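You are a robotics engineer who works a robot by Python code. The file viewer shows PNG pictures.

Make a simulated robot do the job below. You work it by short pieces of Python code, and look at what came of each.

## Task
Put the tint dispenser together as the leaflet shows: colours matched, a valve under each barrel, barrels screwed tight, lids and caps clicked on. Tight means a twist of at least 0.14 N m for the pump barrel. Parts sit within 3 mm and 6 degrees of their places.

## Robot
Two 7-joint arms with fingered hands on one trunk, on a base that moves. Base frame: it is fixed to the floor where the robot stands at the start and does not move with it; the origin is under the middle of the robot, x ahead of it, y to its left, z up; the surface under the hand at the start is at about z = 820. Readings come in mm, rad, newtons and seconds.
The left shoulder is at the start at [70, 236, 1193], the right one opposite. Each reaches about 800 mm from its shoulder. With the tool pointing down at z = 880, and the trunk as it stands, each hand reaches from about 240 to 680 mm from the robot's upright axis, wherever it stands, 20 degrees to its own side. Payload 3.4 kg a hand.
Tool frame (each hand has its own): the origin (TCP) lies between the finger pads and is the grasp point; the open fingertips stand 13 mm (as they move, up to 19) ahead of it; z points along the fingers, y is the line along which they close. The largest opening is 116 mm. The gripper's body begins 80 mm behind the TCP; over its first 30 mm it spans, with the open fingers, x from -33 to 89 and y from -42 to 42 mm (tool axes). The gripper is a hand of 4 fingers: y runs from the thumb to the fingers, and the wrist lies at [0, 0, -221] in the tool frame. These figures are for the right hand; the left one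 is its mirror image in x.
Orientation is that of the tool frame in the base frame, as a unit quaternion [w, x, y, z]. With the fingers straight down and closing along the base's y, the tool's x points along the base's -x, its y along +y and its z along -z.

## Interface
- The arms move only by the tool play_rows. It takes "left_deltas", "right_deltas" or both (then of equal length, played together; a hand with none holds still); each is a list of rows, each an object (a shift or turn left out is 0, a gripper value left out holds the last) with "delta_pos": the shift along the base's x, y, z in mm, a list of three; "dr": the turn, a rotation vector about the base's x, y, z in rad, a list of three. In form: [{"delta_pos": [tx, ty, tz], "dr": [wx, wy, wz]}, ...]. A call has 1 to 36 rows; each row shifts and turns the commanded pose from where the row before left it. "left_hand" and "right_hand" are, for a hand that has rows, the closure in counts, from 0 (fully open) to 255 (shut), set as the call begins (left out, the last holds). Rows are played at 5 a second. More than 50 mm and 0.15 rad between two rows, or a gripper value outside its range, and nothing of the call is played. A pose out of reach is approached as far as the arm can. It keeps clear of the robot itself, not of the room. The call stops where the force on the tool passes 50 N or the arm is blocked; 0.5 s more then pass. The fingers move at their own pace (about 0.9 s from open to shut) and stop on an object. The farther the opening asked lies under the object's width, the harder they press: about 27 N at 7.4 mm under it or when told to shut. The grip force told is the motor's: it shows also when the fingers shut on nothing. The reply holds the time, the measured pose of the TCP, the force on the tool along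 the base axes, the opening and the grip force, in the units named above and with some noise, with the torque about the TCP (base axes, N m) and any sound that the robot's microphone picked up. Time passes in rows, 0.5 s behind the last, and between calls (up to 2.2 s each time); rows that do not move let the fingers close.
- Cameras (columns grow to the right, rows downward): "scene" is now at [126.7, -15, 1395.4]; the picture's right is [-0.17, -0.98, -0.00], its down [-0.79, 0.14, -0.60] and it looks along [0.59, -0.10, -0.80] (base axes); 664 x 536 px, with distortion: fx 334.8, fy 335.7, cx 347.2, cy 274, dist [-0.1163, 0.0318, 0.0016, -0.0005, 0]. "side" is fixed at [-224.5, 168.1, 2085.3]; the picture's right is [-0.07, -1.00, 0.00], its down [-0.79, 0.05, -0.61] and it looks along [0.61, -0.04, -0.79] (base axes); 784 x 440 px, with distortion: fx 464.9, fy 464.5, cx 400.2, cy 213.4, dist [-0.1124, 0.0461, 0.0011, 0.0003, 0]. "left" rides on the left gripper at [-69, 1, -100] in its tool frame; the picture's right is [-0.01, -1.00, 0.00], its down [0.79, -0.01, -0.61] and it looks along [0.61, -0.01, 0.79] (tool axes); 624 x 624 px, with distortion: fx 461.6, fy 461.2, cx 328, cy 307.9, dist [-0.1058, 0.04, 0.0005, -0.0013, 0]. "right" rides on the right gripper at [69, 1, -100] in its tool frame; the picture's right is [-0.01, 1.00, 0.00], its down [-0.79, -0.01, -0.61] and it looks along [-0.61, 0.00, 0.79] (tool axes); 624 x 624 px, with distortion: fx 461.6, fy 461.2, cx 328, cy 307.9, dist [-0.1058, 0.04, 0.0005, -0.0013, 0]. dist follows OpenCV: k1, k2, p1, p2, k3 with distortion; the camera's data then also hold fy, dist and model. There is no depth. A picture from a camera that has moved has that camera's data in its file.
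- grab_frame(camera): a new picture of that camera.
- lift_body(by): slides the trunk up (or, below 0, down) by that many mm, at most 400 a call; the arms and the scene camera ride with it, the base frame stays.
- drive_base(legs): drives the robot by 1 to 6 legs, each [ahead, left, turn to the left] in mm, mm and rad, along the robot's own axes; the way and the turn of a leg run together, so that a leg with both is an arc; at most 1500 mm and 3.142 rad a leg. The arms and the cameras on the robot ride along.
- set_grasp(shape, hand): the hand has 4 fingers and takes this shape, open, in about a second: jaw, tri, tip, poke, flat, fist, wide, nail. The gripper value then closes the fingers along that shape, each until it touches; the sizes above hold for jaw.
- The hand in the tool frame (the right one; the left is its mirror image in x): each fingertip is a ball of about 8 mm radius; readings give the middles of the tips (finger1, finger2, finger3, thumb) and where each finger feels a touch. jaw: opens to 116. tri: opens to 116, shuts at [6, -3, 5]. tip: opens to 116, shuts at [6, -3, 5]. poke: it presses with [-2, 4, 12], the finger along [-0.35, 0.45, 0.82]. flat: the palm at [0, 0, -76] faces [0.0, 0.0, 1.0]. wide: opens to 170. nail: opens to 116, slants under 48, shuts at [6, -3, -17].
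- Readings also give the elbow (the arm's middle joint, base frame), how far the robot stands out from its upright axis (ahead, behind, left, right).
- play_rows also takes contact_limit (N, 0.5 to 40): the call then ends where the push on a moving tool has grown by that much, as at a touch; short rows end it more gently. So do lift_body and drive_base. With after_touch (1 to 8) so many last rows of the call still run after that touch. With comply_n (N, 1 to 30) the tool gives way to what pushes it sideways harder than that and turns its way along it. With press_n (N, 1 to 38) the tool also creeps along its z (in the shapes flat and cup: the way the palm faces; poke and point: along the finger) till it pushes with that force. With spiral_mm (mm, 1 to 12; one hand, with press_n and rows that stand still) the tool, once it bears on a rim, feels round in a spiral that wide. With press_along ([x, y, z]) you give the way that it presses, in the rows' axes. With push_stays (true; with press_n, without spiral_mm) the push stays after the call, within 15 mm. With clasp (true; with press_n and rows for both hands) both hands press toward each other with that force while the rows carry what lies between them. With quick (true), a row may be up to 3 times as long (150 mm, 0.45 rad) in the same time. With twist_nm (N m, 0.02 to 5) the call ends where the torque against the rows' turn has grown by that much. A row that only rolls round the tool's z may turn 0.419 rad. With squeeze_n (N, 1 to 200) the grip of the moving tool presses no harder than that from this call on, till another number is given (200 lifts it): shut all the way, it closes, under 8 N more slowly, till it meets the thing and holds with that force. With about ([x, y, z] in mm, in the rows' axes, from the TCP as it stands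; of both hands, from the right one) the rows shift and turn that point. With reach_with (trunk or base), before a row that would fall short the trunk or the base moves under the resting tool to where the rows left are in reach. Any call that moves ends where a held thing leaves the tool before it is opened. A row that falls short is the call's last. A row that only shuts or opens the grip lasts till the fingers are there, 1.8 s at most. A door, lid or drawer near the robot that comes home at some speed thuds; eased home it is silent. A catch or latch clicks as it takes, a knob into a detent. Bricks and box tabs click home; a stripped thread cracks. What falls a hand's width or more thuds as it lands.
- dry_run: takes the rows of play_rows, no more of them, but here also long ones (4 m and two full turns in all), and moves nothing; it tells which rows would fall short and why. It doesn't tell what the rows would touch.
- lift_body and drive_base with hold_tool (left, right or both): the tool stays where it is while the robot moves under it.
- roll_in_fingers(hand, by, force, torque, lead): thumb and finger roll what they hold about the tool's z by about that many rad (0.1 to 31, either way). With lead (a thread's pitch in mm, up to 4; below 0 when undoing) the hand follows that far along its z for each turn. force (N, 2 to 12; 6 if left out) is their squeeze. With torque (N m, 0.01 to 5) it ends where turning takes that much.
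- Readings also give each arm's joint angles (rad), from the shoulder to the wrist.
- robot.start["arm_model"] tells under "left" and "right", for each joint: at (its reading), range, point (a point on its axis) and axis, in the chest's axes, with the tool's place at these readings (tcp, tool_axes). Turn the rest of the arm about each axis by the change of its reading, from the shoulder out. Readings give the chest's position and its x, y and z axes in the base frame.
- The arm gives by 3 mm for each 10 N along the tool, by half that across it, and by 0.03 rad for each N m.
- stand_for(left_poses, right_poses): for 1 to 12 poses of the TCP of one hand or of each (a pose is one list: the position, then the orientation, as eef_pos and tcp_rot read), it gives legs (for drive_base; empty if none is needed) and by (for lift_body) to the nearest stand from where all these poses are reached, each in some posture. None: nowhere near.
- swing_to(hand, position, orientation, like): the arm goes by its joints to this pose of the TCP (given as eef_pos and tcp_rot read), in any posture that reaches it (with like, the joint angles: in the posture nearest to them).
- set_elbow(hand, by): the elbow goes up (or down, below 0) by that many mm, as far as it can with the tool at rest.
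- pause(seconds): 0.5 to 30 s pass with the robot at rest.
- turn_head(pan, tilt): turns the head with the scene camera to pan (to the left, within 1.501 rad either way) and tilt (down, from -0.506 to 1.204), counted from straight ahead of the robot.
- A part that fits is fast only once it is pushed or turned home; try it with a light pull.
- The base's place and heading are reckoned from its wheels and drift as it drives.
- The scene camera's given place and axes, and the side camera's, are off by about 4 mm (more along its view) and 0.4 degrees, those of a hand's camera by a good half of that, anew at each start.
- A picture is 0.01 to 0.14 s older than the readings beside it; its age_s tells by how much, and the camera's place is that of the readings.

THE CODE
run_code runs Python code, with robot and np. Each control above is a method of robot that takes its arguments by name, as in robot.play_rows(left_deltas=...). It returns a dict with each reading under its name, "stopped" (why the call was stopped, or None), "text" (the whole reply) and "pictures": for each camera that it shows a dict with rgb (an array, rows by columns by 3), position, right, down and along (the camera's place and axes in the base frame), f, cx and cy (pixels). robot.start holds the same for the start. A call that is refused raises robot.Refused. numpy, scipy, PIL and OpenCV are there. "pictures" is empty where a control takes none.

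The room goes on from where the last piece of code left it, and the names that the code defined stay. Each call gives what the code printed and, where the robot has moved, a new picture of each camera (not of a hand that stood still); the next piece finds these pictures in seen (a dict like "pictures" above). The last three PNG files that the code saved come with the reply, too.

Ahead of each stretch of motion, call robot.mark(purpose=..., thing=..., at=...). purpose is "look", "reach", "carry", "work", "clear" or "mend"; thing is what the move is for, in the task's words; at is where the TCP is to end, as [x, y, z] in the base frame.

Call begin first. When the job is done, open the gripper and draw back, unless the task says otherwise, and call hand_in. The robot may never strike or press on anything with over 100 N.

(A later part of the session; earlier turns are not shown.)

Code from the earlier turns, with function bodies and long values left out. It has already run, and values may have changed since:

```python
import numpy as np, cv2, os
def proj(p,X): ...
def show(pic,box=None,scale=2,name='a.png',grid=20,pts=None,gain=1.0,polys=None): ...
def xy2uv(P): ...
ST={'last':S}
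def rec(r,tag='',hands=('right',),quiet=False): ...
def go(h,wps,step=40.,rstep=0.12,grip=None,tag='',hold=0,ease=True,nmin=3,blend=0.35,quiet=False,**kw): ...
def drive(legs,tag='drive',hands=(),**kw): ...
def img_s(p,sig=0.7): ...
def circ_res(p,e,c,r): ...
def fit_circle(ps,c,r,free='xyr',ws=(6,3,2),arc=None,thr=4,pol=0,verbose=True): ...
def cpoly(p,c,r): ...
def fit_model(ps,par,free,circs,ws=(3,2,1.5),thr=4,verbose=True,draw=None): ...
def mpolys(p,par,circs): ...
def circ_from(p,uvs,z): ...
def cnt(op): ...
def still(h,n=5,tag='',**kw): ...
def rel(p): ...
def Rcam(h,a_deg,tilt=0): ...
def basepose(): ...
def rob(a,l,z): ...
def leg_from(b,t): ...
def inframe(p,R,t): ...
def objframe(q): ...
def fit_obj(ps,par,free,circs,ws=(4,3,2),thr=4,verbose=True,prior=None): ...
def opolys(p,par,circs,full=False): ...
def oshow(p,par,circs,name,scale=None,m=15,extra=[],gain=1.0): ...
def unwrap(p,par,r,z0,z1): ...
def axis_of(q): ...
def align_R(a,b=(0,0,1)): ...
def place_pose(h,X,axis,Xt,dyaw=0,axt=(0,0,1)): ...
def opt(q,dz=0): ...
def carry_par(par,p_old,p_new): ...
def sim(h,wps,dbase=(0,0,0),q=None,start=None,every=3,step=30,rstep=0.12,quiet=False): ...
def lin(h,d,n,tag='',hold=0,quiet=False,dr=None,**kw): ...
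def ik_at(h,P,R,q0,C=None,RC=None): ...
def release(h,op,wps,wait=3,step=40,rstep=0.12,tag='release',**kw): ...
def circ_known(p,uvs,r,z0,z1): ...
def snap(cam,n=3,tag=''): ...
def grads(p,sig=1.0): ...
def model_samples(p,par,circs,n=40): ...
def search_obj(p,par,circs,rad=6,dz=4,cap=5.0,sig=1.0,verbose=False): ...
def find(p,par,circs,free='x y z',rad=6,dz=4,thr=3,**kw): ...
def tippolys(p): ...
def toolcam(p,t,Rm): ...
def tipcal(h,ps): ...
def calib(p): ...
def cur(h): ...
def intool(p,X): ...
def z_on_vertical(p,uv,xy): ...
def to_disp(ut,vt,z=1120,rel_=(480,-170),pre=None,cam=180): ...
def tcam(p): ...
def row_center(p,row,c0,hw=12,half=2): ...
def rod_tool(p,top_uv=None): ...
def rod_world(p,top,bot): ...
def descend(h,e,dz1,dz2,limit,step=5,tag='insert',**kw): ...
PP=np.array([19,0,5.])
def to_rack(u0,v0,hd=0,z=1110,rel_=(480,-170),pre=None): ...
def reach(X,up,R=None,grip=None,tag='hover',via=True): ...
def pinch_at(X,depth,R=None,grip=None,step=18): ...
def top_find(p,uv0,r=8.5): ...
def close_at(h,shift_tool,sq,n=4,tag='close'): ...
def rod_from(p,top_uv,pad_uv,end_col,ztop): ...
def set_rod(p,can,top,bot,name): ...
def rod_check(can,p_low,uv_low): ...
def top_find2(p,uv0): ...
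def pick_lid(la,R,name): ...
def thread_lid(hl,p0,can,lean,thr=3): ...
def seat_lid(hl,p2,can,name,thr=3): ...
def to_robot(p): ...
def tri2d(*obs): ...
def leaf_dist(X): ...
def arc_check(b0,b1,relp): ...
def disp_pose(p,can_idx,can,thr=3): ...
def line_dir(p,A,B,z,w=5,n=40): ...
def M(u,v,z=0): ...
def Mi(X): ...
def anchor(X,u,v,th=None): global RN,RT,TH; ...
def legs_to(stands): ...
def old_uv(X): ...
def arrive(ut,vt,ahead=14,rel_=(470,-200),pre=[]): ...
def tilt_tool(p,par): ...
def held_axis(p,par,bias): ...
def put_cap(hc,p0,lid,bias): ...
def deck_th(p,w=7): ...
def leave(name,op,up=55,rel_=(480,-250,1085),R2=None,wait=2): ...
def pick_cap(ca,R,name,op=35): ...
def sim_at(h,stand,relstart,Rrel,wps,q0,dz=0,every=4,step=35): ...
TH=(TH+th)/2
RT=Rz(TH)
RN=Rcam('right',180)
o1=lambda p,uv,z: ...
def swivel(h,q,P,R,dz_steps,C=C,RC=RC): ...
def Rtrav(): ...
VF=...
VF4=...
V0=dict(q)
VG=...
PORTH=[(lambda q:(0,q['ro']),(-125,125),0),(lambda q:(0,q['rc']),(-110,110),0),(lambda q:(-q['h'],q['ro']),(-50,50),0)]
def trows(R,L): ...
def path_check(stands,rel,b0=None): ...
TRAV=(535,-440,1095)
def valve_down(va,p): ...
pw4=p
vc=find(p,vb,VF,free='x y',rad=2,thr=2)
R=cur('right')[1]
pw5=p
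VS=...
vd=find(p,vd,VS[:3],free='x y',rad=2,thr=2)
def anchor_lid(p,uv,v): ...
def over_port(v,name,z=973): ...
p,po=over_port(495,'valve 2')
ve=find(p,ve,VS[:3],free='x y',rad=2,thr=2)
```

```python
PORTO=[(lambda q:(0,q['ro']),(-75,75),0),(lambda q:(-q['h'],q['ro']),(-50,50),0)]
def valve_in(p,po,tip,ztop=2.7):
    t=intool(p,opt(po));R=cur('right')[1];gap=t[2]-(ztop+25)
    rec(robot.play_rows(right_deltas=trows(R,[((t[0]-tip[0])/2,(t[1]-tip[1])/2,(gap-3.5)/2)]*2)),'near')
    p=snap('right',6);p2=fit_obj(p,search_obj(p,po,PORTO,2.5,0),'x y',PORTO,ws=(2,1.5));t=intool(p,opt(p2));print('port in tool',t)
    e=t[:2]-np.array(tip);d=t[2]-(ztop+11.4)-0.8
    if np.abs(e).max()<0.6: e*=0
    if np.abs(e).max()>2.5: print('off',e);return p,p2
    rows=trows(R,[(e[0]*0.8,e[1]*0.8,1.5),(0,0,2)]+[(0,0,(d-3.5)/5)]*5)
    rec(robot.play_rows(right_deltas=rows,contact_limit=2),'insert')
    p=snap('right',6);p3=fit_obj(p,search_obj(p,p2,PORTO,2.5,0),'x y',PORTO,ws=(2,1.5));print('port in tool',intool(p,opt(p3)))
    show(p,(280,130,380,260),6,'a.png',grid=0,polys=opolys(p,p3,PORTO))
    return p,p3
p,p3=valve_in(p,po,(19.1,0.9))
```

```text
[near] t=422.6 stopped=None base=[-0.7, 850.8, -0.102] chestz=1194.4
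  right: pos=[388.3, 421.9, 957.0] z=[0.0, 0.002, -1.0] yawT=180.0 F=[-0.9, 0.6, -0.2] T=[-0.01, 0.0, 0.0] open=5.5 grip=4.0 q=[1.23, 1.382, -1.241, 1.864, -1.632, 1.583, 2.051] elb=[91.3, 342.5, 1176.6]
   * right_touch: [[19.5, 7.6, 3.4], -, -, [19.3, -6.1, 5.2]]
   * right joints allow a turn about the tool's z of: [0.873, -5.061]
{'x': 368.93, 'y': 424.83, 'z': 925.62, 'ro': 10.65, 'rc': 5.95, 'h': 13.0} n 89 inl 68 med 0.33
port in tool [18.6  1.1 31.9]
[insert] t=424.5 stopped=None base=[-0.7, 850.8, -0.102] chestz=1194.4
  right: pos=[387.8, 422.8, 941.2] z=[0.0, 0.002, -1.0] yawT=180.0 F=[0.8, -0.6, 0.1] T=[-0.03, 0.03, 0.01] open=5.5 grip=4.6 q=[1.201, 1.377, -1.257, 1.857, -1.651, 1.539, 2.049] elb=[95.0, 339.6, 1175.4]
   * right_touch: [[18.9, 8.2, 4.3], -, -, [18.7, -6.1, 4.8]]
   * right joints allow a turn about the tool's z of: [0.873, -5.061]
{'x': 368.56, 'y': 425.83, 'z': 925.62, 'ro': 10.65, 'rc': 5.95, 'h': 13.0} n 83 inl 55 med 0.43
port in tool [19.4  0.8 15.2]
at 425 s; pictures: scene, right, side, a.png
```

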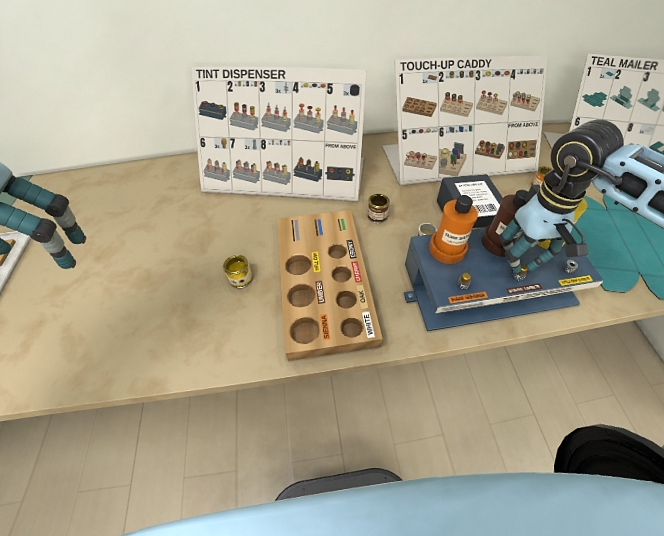

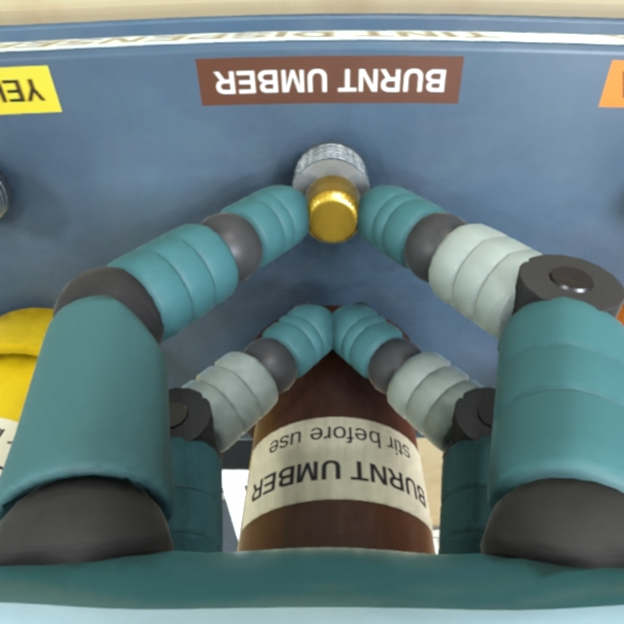

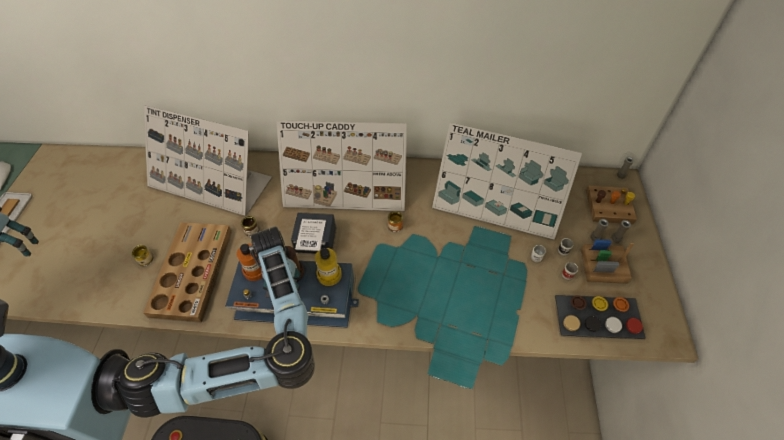

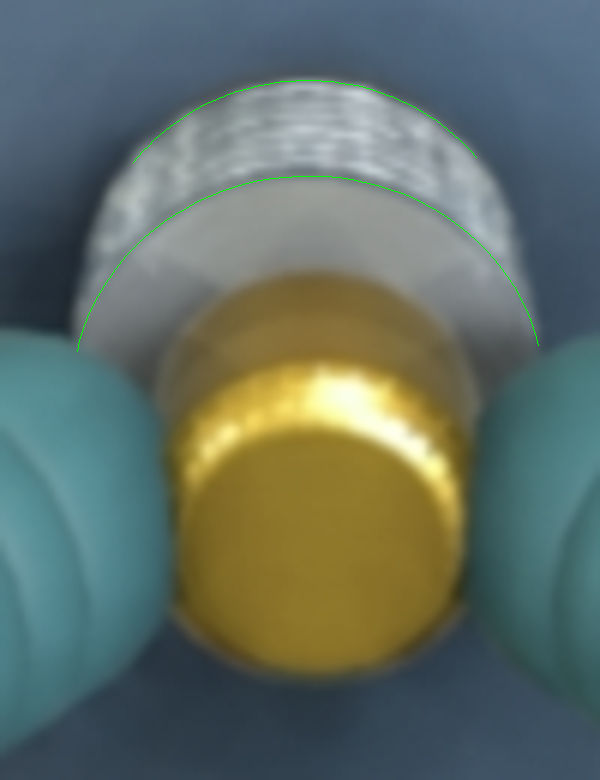

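```python
def leave_port(name,v,op=28,ztop=1088,wait=3):
    P,R=cur('right')
    robot.mark(purpose='clear',thing=name,at=[float(x) for x in rob(*TRAV)])
    release('right',op,[(P+RT@[-2,0,25],R),(M(340,v-2,ztop),RN),(rob(*TRAV),Rtrav())],wait=wait,step=38)
anchor(opt(p3),328,495)
leave_port('valve 2',495)
s=snap('scene',5);show(s,(440,240,610,320),7,'b.png',grid=0)
```

```text
anchor shift [ 0.4 -0.9  0. ] TH -0.1137
[release] t=428.6 stopped=None base=[-0.7, 850.8, -0.102] chestz=1198.4
  right: pos=[487.3, 358.0, 1094.3] z=[-0.004, -0.004, -1.0] yawT=180.6 F=[0.0, 0.4, 0.7] T=[-0.02, 0.02, 0.01] open=27.7 grip=0.0 q=[1.56, 0.949, -1.124, 1.105, -1.789, 1.958, 1.681] elb=[199.4, 383.7, 1207.7]
   * right joints allow a turn about the tool's z of: [1.222, -4.538]
at 429 s; pictures: scene, right, side, b.png
```

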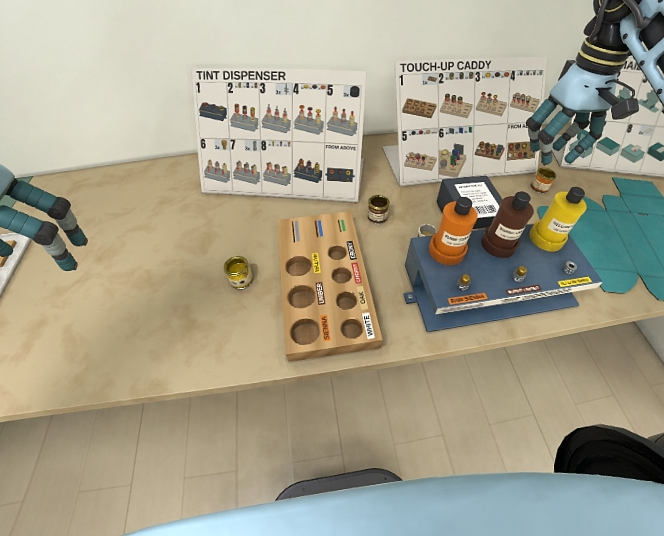

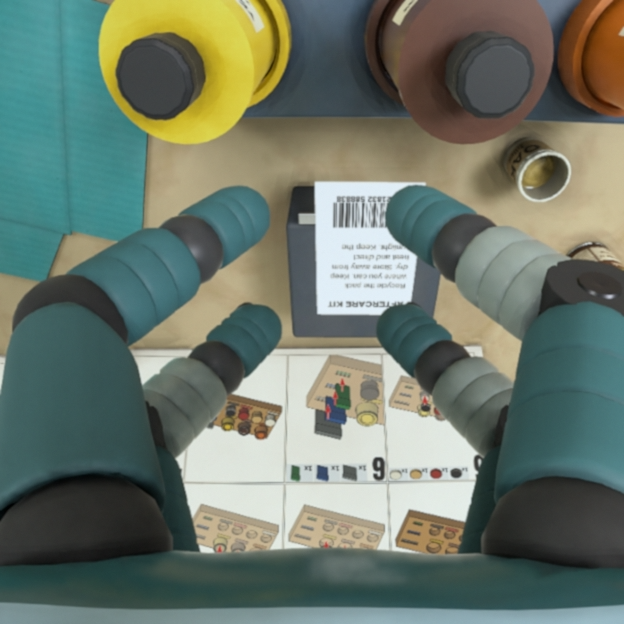

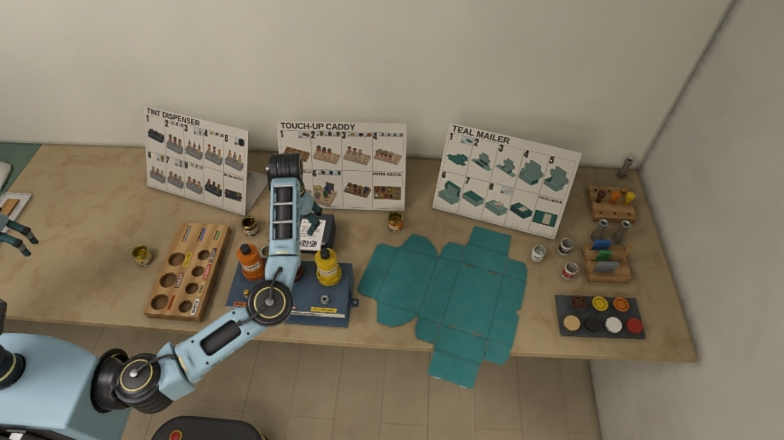

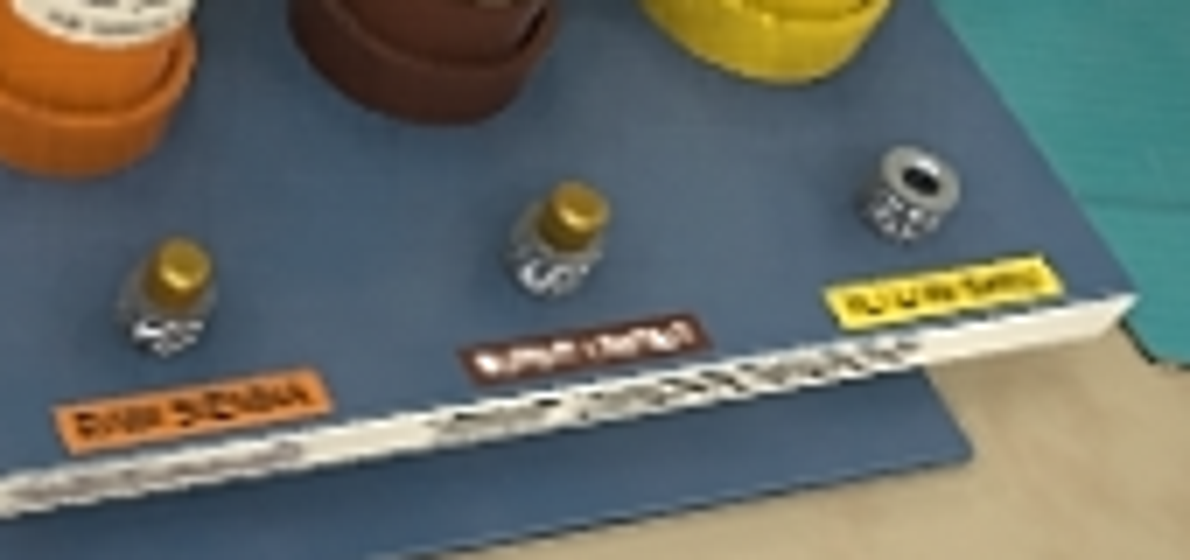

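```python
ST['thing']='valve 3'
robot.mark(purpose='reach',thing='valve 3',at=[float(x) for x in M(866,-592,862)])
drive(legs_to([(90,-110,0.06),(218,-200,0.3)]),hands=('right',))
p=snap('right',5);px1=p
print(Mi(cur('right')[0]))
show(p,(0,0,624,300),2.2,'a.png',grid=20,pts=proj(p,np.array([M(847,v,860) for v in(-492,-542,-592)]+[M(953,-621,903)])))
```

```text
[drive] t=435.5 stopped=None base=[178.9, -255.8, 0.191] chestz=1197.5
  right: pos=[794.5, -583.0, 1093.0] z=[-0.004, -0.002, -1.0] yawT=-162.0 F=[0.1, 1.1, -1.3] T=[-0.02, 0.03, 0.02] open=27.7 grip=0.0 q=[1.562, 0.946, -1.124, 1.098, -1.789, 1.955, 1.67] elb=[510.8, -639.0, 1208.7]
[ 865.6 -459.8 1093. ]
at 435 s; pictures: scene, right, left, side, a.png
```

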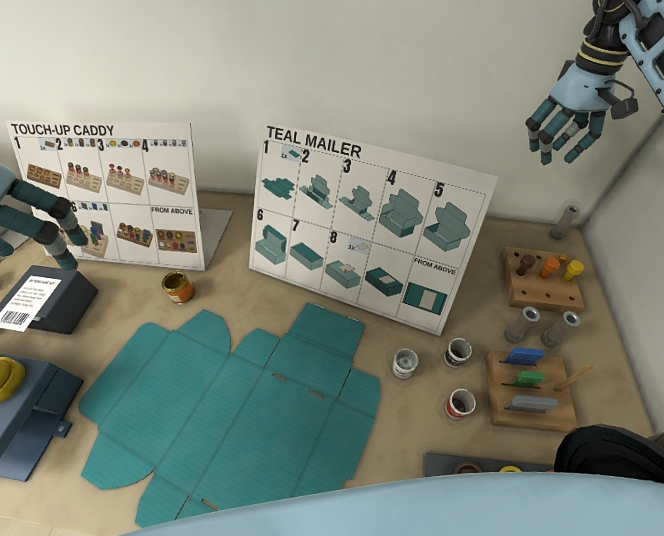

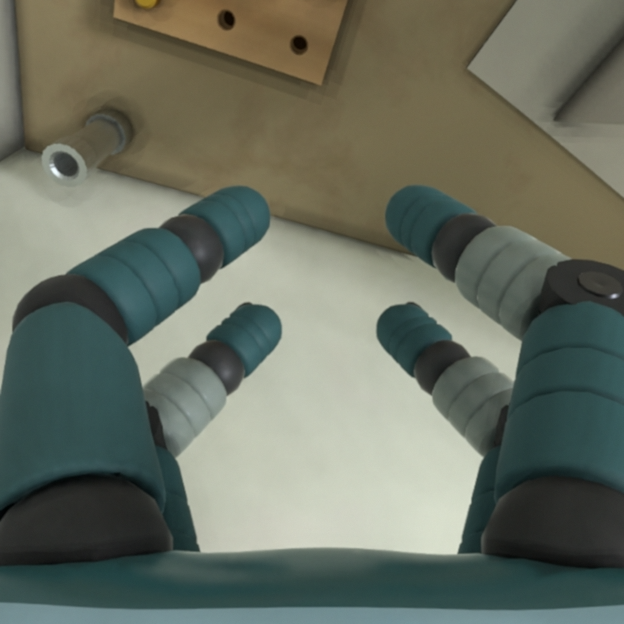

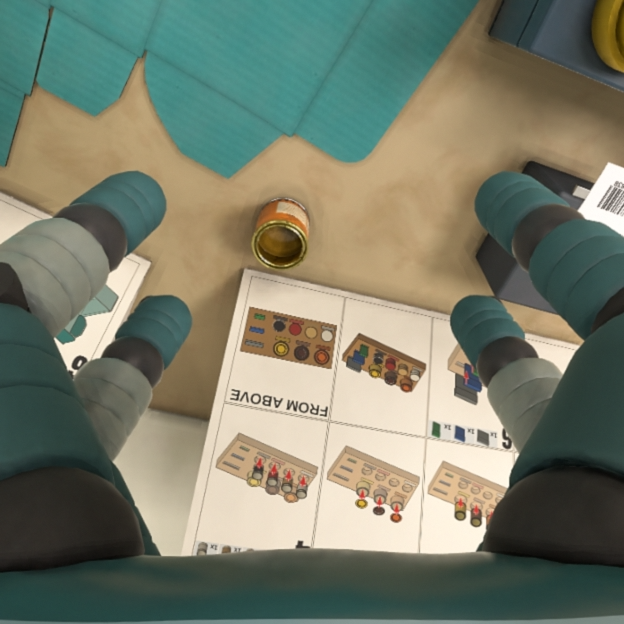

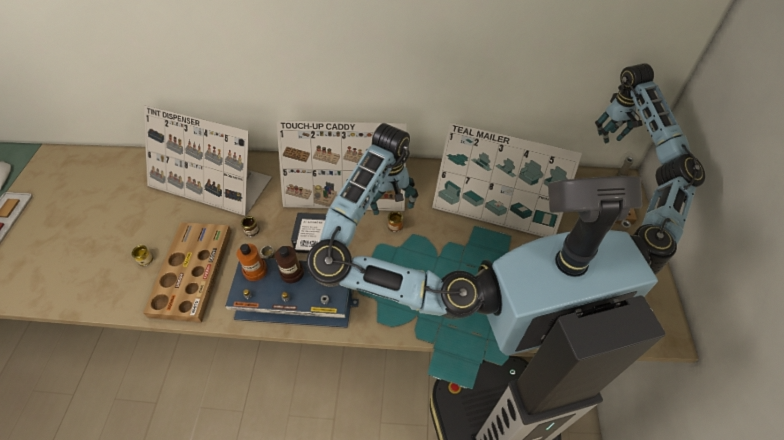

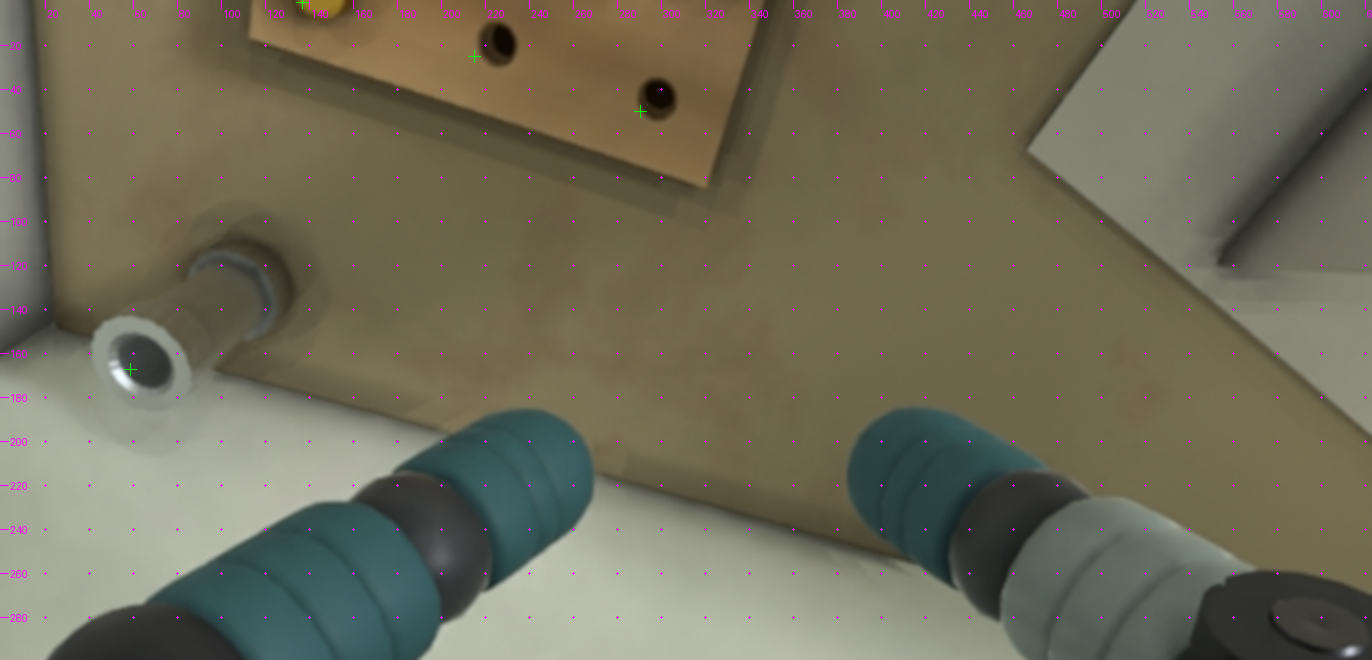

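```python
def anchor_rack(p,c1,c2):
    A=o1(p,c1,848.7);B=o1(p,c2,848.7);d=xy2uv(A-B);print('rack edge',Mi(A),Mi(B))
    anchor((A+B)/2,867.1,-541.8);print('base',Mi(np.r_[basepose()[:2],0]))
anchor_rack(p,(321,84),(112.5,17))
Xv=M(846.6,-592.3,859.5)
Ph=Xv-RN@PP+[0,0,20]
wps=[(Ph+RT@[0,35,75],Rcam('right',186)),(Ph,RN)]
o=sim('right',wps+[(Ph-[0,0,24],RN)],quiet=True);ev=min(Mi(x[1][3])[1] for x in o);print('elbow vmin',ev,'err',o[-1][2],np.round(o[-1][0],2))
if ev>-630 and o[-1][2]<1:
    robot.mark(purpose='reach',thing='valve 3',at=[float(x) for x in Ph-[0,0,22]])
    go('right',wps,step=33,tag='hover')
    p=snap('right',6);px2=p
    q=dict(V0);q.update(x=Xv[0],y=Xv[1],z=859.8);va=find(p,q,VF4,free='x y z',rad=5,dz=2);print(intool(p,opt(va)),Mi(opt(va)))
    oshow(p,va,VF4,'a.png',gain=1.3)
```

```text
rack edge [ 863.5 -466.4  848.7] [ 862.9 -610.7  848.7]
anchor shift [-3.9  3.2  0. ] TH -0.1137
base [ 220.8 -207.     0. ]
elbow vmin -591.9307066214483 err 0.0022600891478360492 [ 1.1  1.1 -1.2  0.8 -1.7  1.4  1.6]
[hover] t=438.0 stopped=None base=[178.9, -255.9, 0.191] chestz=1198.2
  right: pos=[773.4, -712.1, 884.9] z=[0.002, 0.002, -1.0] yawT=180.2 F=[0.3, 1.1, 0.3] T=[0.0, -0.03, -0.01] open=27.7 grip=0.1 q=[1.122, 1.117, -1.159, 0.927, -1.724, 1.457, 1.655] elb=[472.6, -675.9, 1146.9]
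   * right joints allow a turn about the tool's z of: [1.222, -4.538]
{'x': 758.35, 'y': -709.28, 'z': 856.96, 'r': 7.38, 'h': 11.43, 'c': 1.33, 'rt': 5.86, 'ax': 0.0, 'ay': 0.0} n 155 inl 113 med 0.33
[15.5  1.4 28.5] [ 848.  -591.8  857. ]
at 438 s; pictures: scene, right, side, a.png
```

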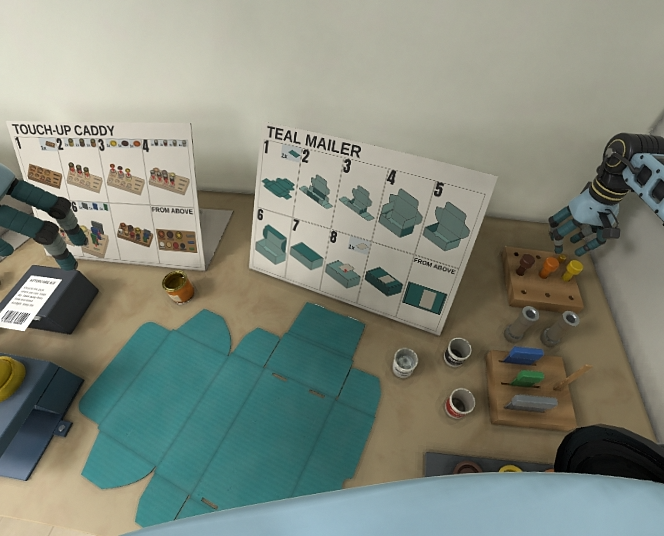

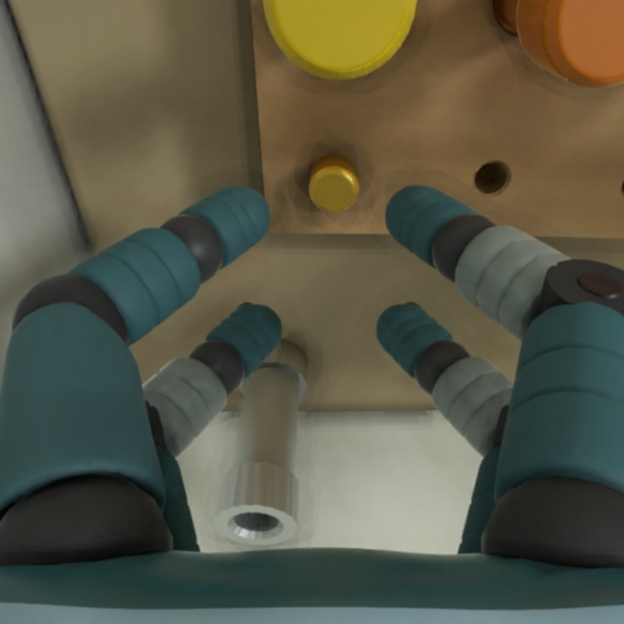

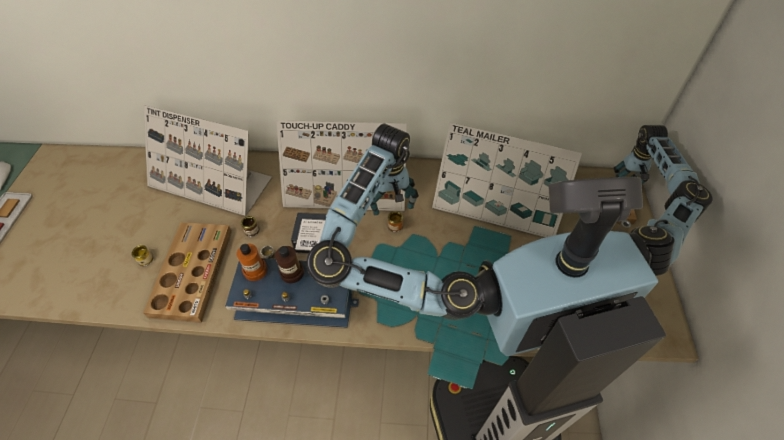

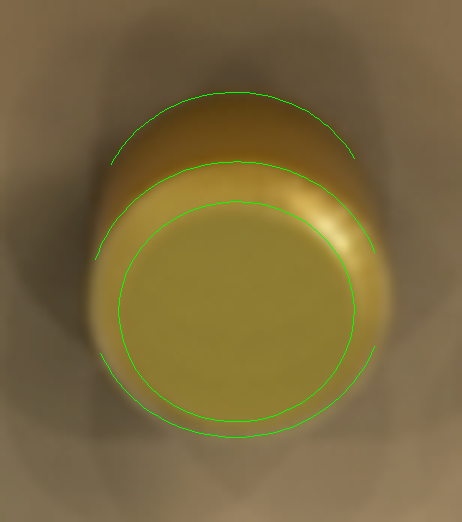

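```python
va['z']=859.6;va=find(p,va,VF4,free='x y',rad=2);print(intool(p,opt(va)))
def valve_down(va,p):
    t=intool(p,opt(va));R=cur('right')[1];dz=t[2]-2.1
    n=int(np.ceil((dz-3.5)/5.))
    rows=trows(R,[((t[0]-19.0)/n,t[1]/n,(dz-3.5)/n)]*n+[(0,0,1.4)]*5)
    r=rec(robot.play_rows(right_deltas=rows,contact_limit=2),'touch')
    p=snap('right',6);vb=find(p,va,VF4,free='x y',rad=2);t=intool(p,opt(vb));print('in tool',t,'(z free:',intool(p,opt(fit_obj(p,vb,'x y z',VF4,ws=(2,1.5),verbose=False))),')')
    return p,vb,t
p,vb,t=valve_down(va,p);px3=p
oshow(p,vb,VF4,'a.png',gain=1.3)
```

```text
{'x': 757.41, 'y': -709.08, 'z': 859.6, 'r': 7.38, 'h': 11.43, 'c': 1.33, 'rt': 5.86, 'ax': 0.0, 'ay': 0.0} n 160 inl 111 med 0.26
[16.5  1.5 25.8]
[touch] t=440.5 stopped=stopped in row 10 (right hand): the force on the tool changed by as much as was asked; the commanded pose now lies on the row's line, as far along as the tool got base=[178.9, -255.9, 0.191] chestz=1198.2
  right: pos=[777.1, -710.8, 863.4] z=[0.0, 0.004, -1.0] yawT=180.0 F=[-0.1, -0.2, 0.9] T=[-0.02, 0.05, 0.02] open=27.7 grip=0.1 q=[1.096, 1.066, -1.166, 0.855, -1.726, 1.41, 1.63] elb=[478.8, -669.2, 1134.8]
   * right joints allow a turn about the tool's z of: [1.396, -4.538]
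   * stopped in row 10 (right hand): the force on the tool changed by as much as was asked; the commanded pose now lies on the row's line, as far along as the tool got
{'x': 757.92, 'y': -708.68, 'z': 859.6, 'r': 7.38, 'h': 11.43, 'c': 1.33, 'rt': 5.86, 'ax': 0.0, 'ay': 0.0} n 156 inl 132 med 0.34
in tool [19.7 -0.3  3.4] (z free: [20.1 -0.3  2.6] )
at 440 s; pictures: scene, right, side, a.png
```

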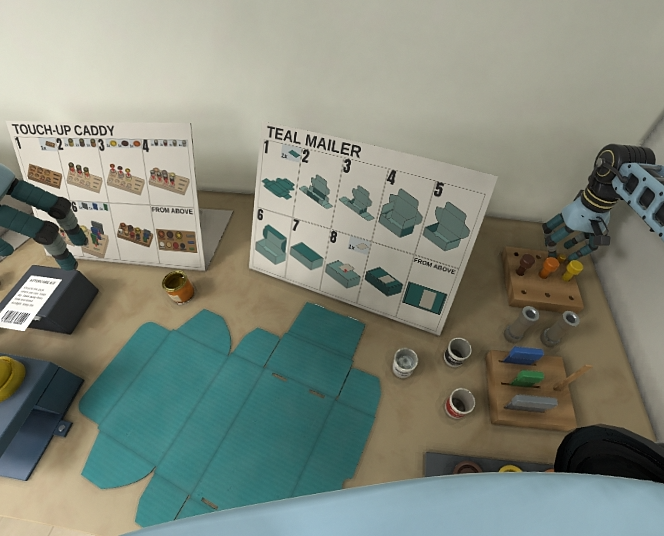

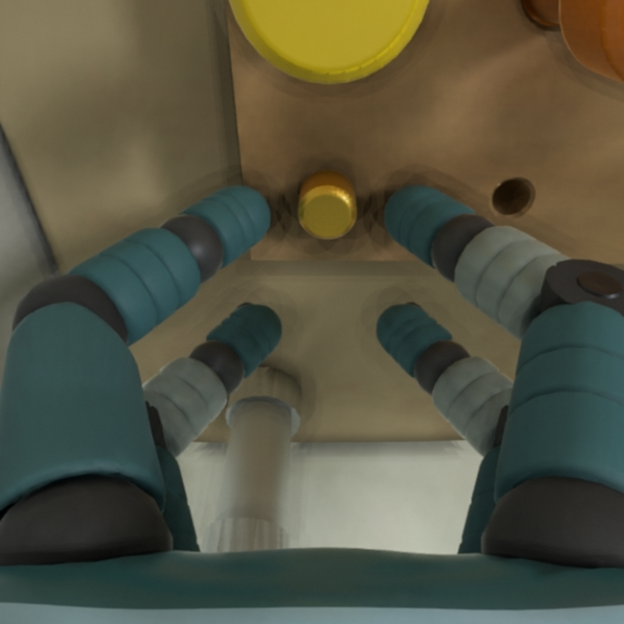

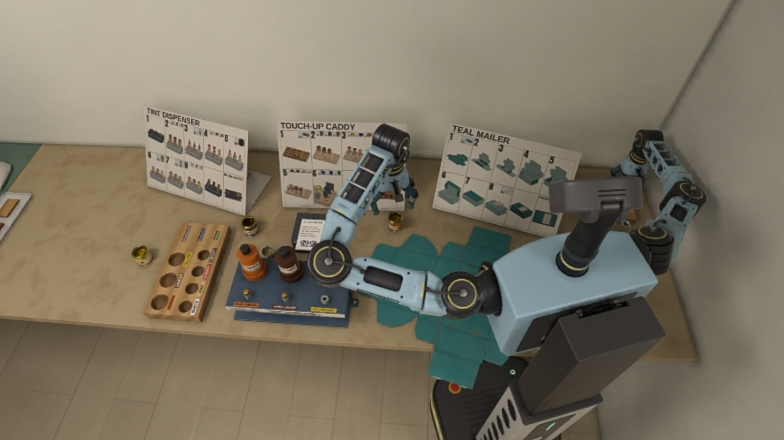

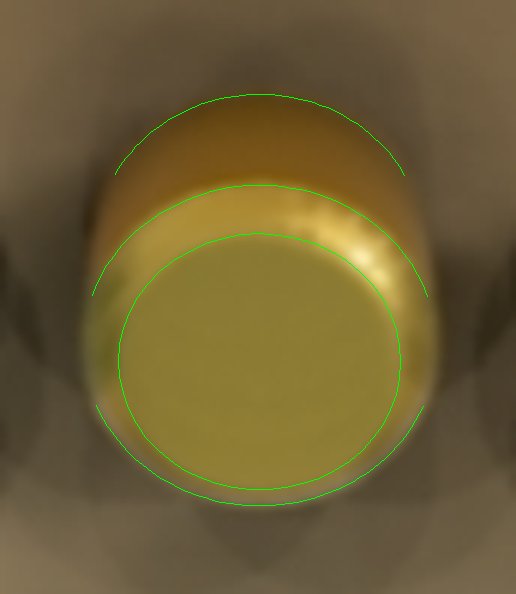

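```python
r=close_at('right',(1.0,0,0.4),4.5,n=7)
print(r.get('right_fingertips'))
p=snap('right',6);px4=p
vb['z']=860.3
vc=find(p,vb,VF,free='x y',rad=2,thr=2);t=intool(p,opt(vc));print(t);oshow(p,vc,VF,'a.png',gain=1.3)
if abs(t[0]-19)<0.9 and r.get('right_touch'):
    robot.mark(purpose='carry',thing='valve 3',at=[float(x) for x in M(347,385,940)])
    R=cur('right')[1]
    r=rec(robot.play_rows(right_deltas=trows(R,[(0,0,-3),(0,0,-5),(0,0,-7),(0,0,-10),(0,0,-12),(0,0,-10)])),'lift')
    p=snap('right',6);px5=p
    vd=carry_par(vc,px4,p);vd=find(p,vd,VS[:3],free='x y',rad=2,thr=2);print(intool(p,opt(vd)))
    show(p,(280,150,380,260),8,'b.png',grid=20,gain=1.3,polys=opolys(p,vd,VS))
```

```text
[close] t=442.3 stopped=None base=[178.9, -255.8, 0.191] chestz=1198.9
  right: pos=[776.7, -709.2, 861.8] z=[0.0, 0.004, -1.0] yawT=180.0 F=[-0.8, 1.9, -0.1] T=[0.01, 0.04, -0.02] open=11.3 grip=4.3 q=[1.093, 1.072, -1.166, 0.864, -1.724, 1.408, 1.635] elb=[476.1, -669.9, 1138.0]
   * left_mean force: [-0.11, 0.07, -0.06]
   * right_mean force: [0.25, 0.18, 2.02]
   * right_touch: [[18.7, 4.3, 5.0], -, -, [19.8, -11.7, 3.3]]
   * right joints allow a turn about the tool's z of: [1.396, -4.538]
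[[18.9, 9.3, 3.9], [-18.9, 6.1, 3.4], [-19.1, -6.0, 3.6], [18.1, -17.1, 4.4]]
{'x': 756.93, 'y': -711.19, 'z': 860.3, 'r': 7.38, 'h': 11.43, 'c': 1.33, 'rt': 5.86, 'ax': 0.0, 'ay': 0.0} n 115 inl 75 med 0.42
[19.1 -3.8  1.9]
[lift] t=444.1 stopped=None base=[178.9, -255.9, 0.191] chestz=1197.9
  right: pos=[775.0, -711.1, 908.9] z=[0.0, 0.002, -1.0] yawT=180.0 F=[-0.6, -0.3, -0.1] T=[-0.02, -0.01, 0.01] open=10.8 grip=2.8 q=[1.164, 1.127, -1.147, 0.949, -1.738, 1.511, 1.665] elb=[467.9, -680.5, 1151.3]
   * right_touch: [[19.4, 1.6, 5.0], -, -, [20.3, -11.5, 4.3]]
   * right joints allow a turn about the tool's z of: [1.222, -4.538]
{'x': 753.16, 'y': -712.85, 'z': 906.87, 'r': 7.38, 'h': 11.43, 'c': 1.33, 'rt': 5.86, 'ax': -0.13, 'ay': 0.07} n 35 inl 19 med 0.55
[21.5 -4.   1.9]
at 444 s; pictures: scene, right, side, a.png, b.png
```

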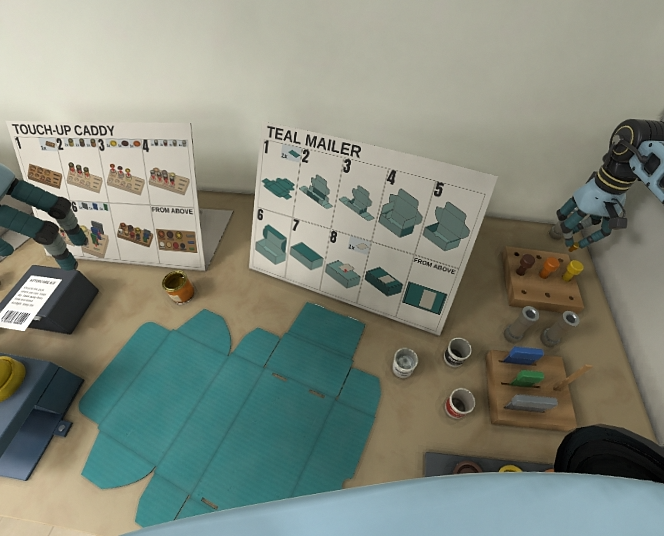

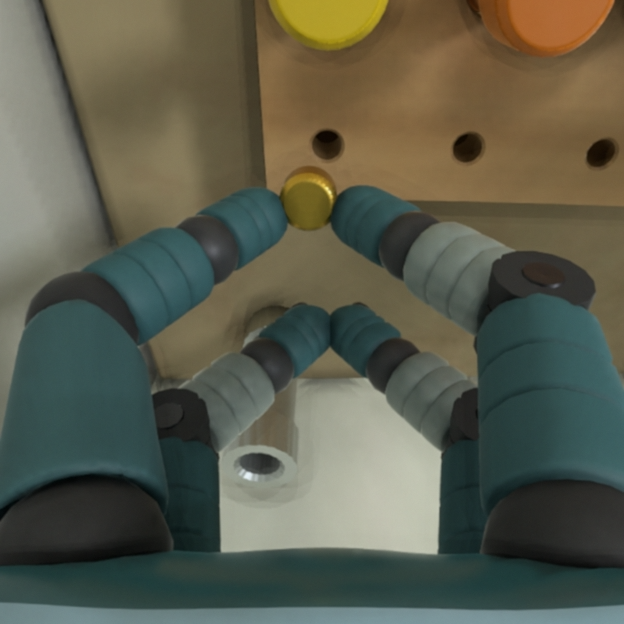

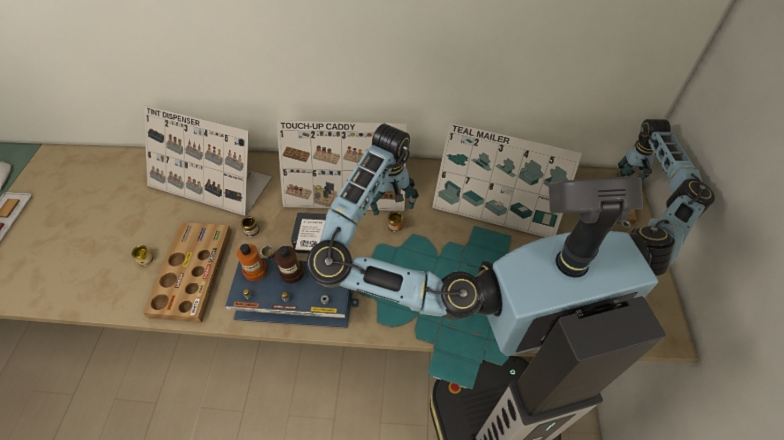

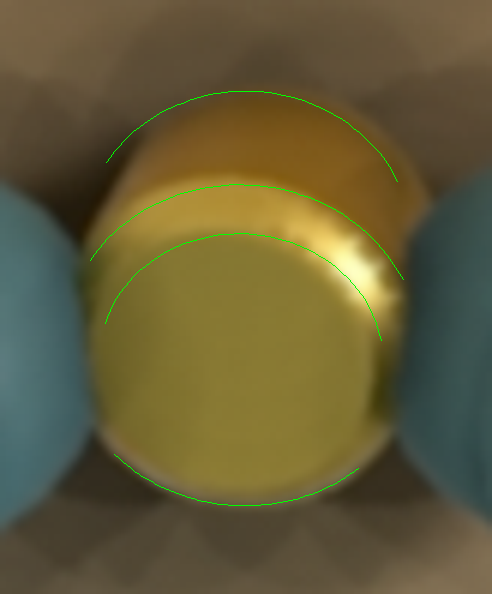

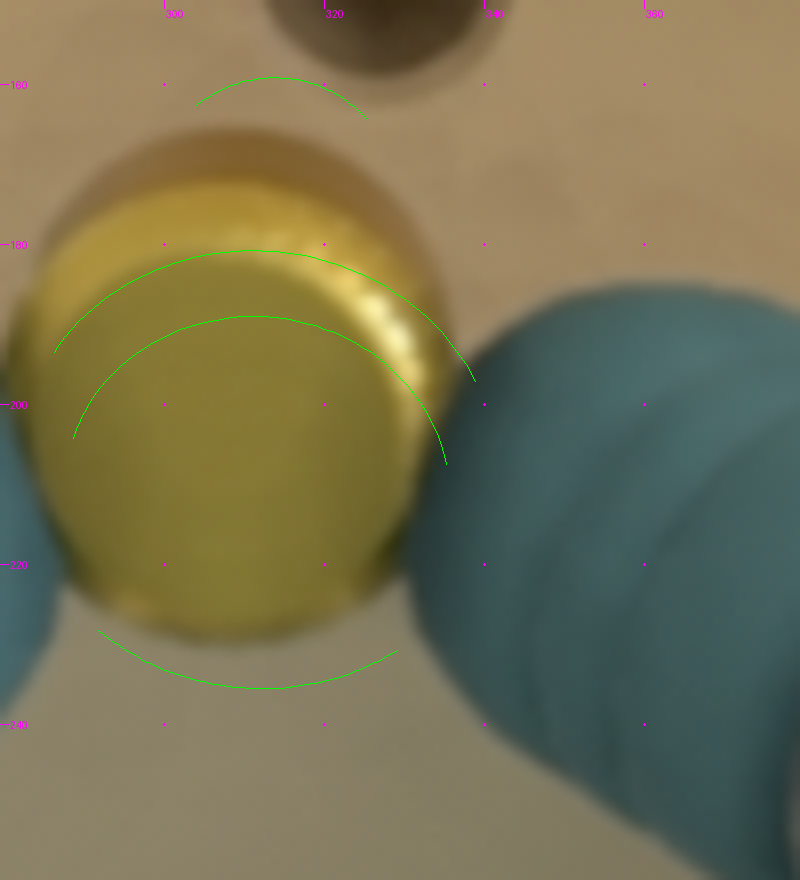

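```python
r=rec(robot.pause(seconds=3),'pause')
p=snap('right',6);px6=p
def valve_pose(p,top,tilt):
    P,R=p['tool'];X=P+R@np.array(top,float);ax=R@np.array([tilt[0],tilt[1],-1.]);q=dict(V0);q.update(x=X[0],y=X[1],z=X[2],ax=100*ax[0]/ax[2],ay=100*ax[1]/ax[2])
    q=search_obj(p,q,VG,1.5,0);q=fit_obj(p,q,'x y z ax ay',VG,ws=(3,2,1.5),thr=2,verbose=False);a=R.T@axis_of(q)
    print('top',intool(p,opt(q)),'axis',np.round(a,3).tolist(),'tip',intool(p,opt(q,-25)));return q
q5=valve_pose(px5,(23,-5,3),(0.15,0));q6=valve_pose(px6,(23,-5,3),(0.15,0))
a=px5['rgb'][160:235,275:345].astype(np.float32).mean(2);b=px6['rgb'][160:235,275:345].astype(np.float32).mean(2)
print(cv2.phaseCorrelate(a,b))
oshow(px6,q6,VG,'a.png',gain=1.3)
show(px6,(280,150,380,260),8,'b.png',grid=20,gain=1.3)
```

```text
[pause] t=447.1 stopped=None base=[178.9, -255.9, 0.191] chestz=1197.9
  right: pos=[775.0, -710.9, 908.7] z=[0.0, 0.002, -1.0] yawT=180.0 F=[0.1, -0.1, -0.6] T=[0.02, 0.03, 0.0] open=10.8 grip=3.3 q=[1.164, 1.127, -1.147, 0.949, -1.738, 1.511, 1.665] elb=[467.9, -680.5, 1151.3]
   * left_mean force: [-0.17, 0.08, 0.08]
   * right_mean force: [0.03, -0.01, -0.13]
   * right_touch: [[19.8, 2.2, 4.9], -, -, [20.6, -11.4, 4.7]]
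top [22.3 -5.1  4.7] axis [0.176, 0.006, -0.984] tip [17.9 -5.2 29.3]
top [22.3 -5.1  4.8] axis [0.175, 0.004, -0.984] tip [17.9 -5.2 29.4]
((-0.008683738929889273, 0.4999364252140097), 1.0069110142743145)
at 447 s; pictures: scene, side, a.png, b.png
```

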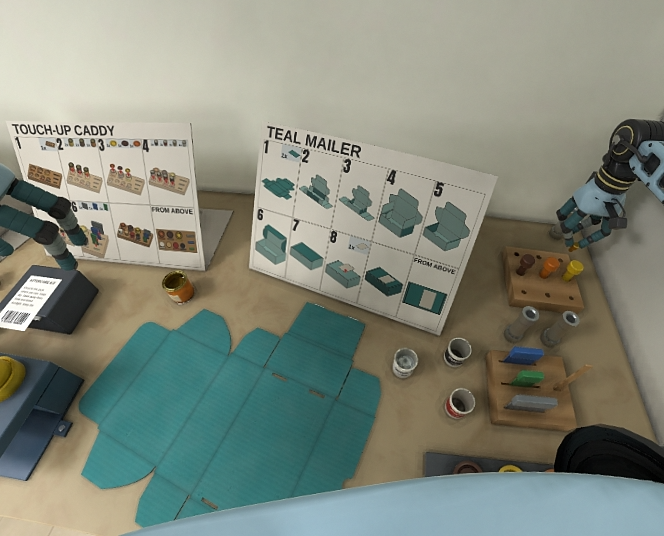

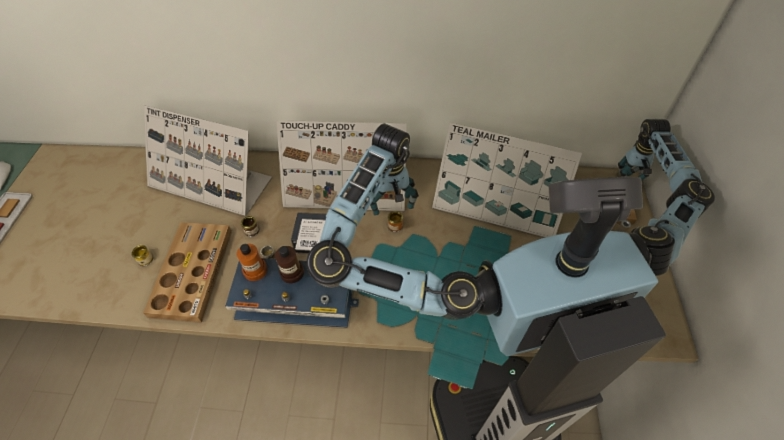

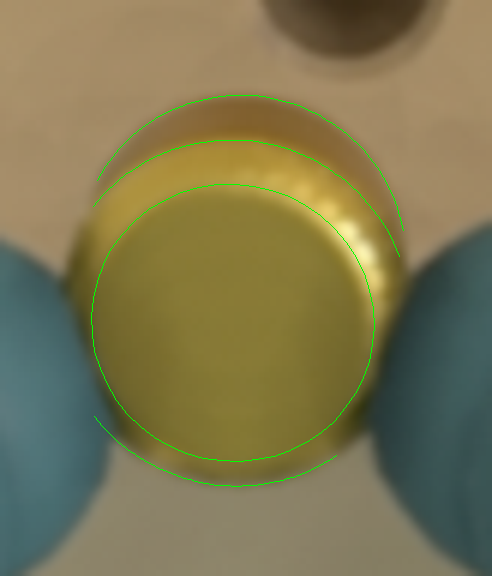

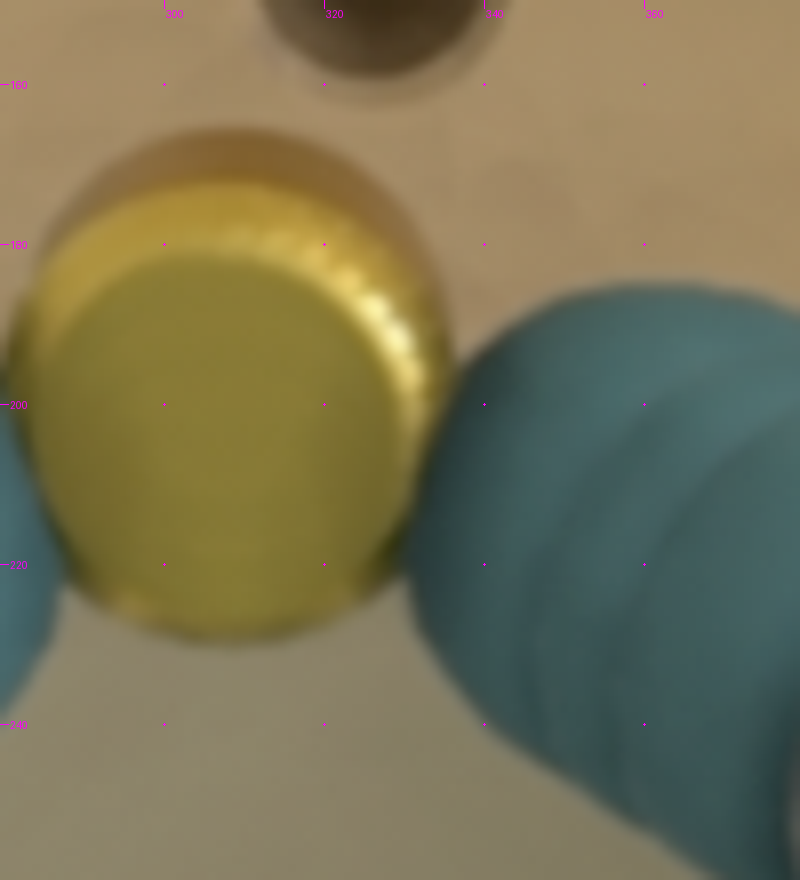

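```python
go('right',[(cur('right')[0]+RT@[0,35,70],Rcam('right',186)),(rob(*TRAV),Rtrav())],step=28,tag='up')
p=snap('right',5);q7_=valve_pose(p,(22.3,-5.1,4.5),(0.17,0))
t=intool(p,opt(q7_))
if abs(t[0]-22.3)<1.0 and ST['last'].get('right_touch'):
    drive(legs_to([(90,-110,0.06),(-80,775,0)]),hands=('right',))
    p=snap('right',5);pf1=p
    print(Mi(cur('right')[0]));valve_pose(p,(22.3,-5.1,4.5),(0.17,0))
show(p,(0,0,624,280),2.2,'a.png',grid=20)
```

```text
[up] t=449.8 stopped=None base=[178.9, -255.9, 0.191] chestz=1197.9
  right: pos=[789.6, -586.8, 1094.1] z=[0.002, -0.002, -1.0] yawT=-162.5 F=[0.8, 0.4, -0.3] T=[0.0, 0.01, -0.01] open=10.7 grip=2.2 q=[1.534, 0.96, -1.082, 1.126, -1.805, 1.969, 1.686] elb=[508.1, -644.2, 1204.4]
   * right_touch: [[20.0, 2.9, 4.7], -, -, [19.7, -10.8, 4.0]]
   * right joints allow a turn about the tool's z of: [1.222, -4.712]
top [22.6 -4.6  4.3] axis [0.183, 0.016, -0.983] tip [18.  -5.  28.9]
[drive] t=455.9 stopped=None base=[-4.4, 759.6, -0.123] chestz=1198.1
  right: pos=[471.7, 252.0, 1094.8] z=[0.002, -0.002, -1.0] yawT=179.5 F=[-0.3, -0.2, 0.6] T=[0.03, 0.0, 0.0] open=10.7 grip=3.2 q=[1.534, 0.96, -1.082, 1.126, -1.805, 1.969, 1.686] elb=[186.1, 283.1, 1203.7]
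   * right_touch: [[19.7, 1.8, 4.6], -, -, [20.4, -10.8, 4.4]]
[ 454.1  331.  1094.7]
top [22.6 -4.5  4.3] axis [0.188, 0.022, -0.982] tip [17.9 -5.1 28.9]
at 456 s; pictures: scene, right, left, side, a.png
```

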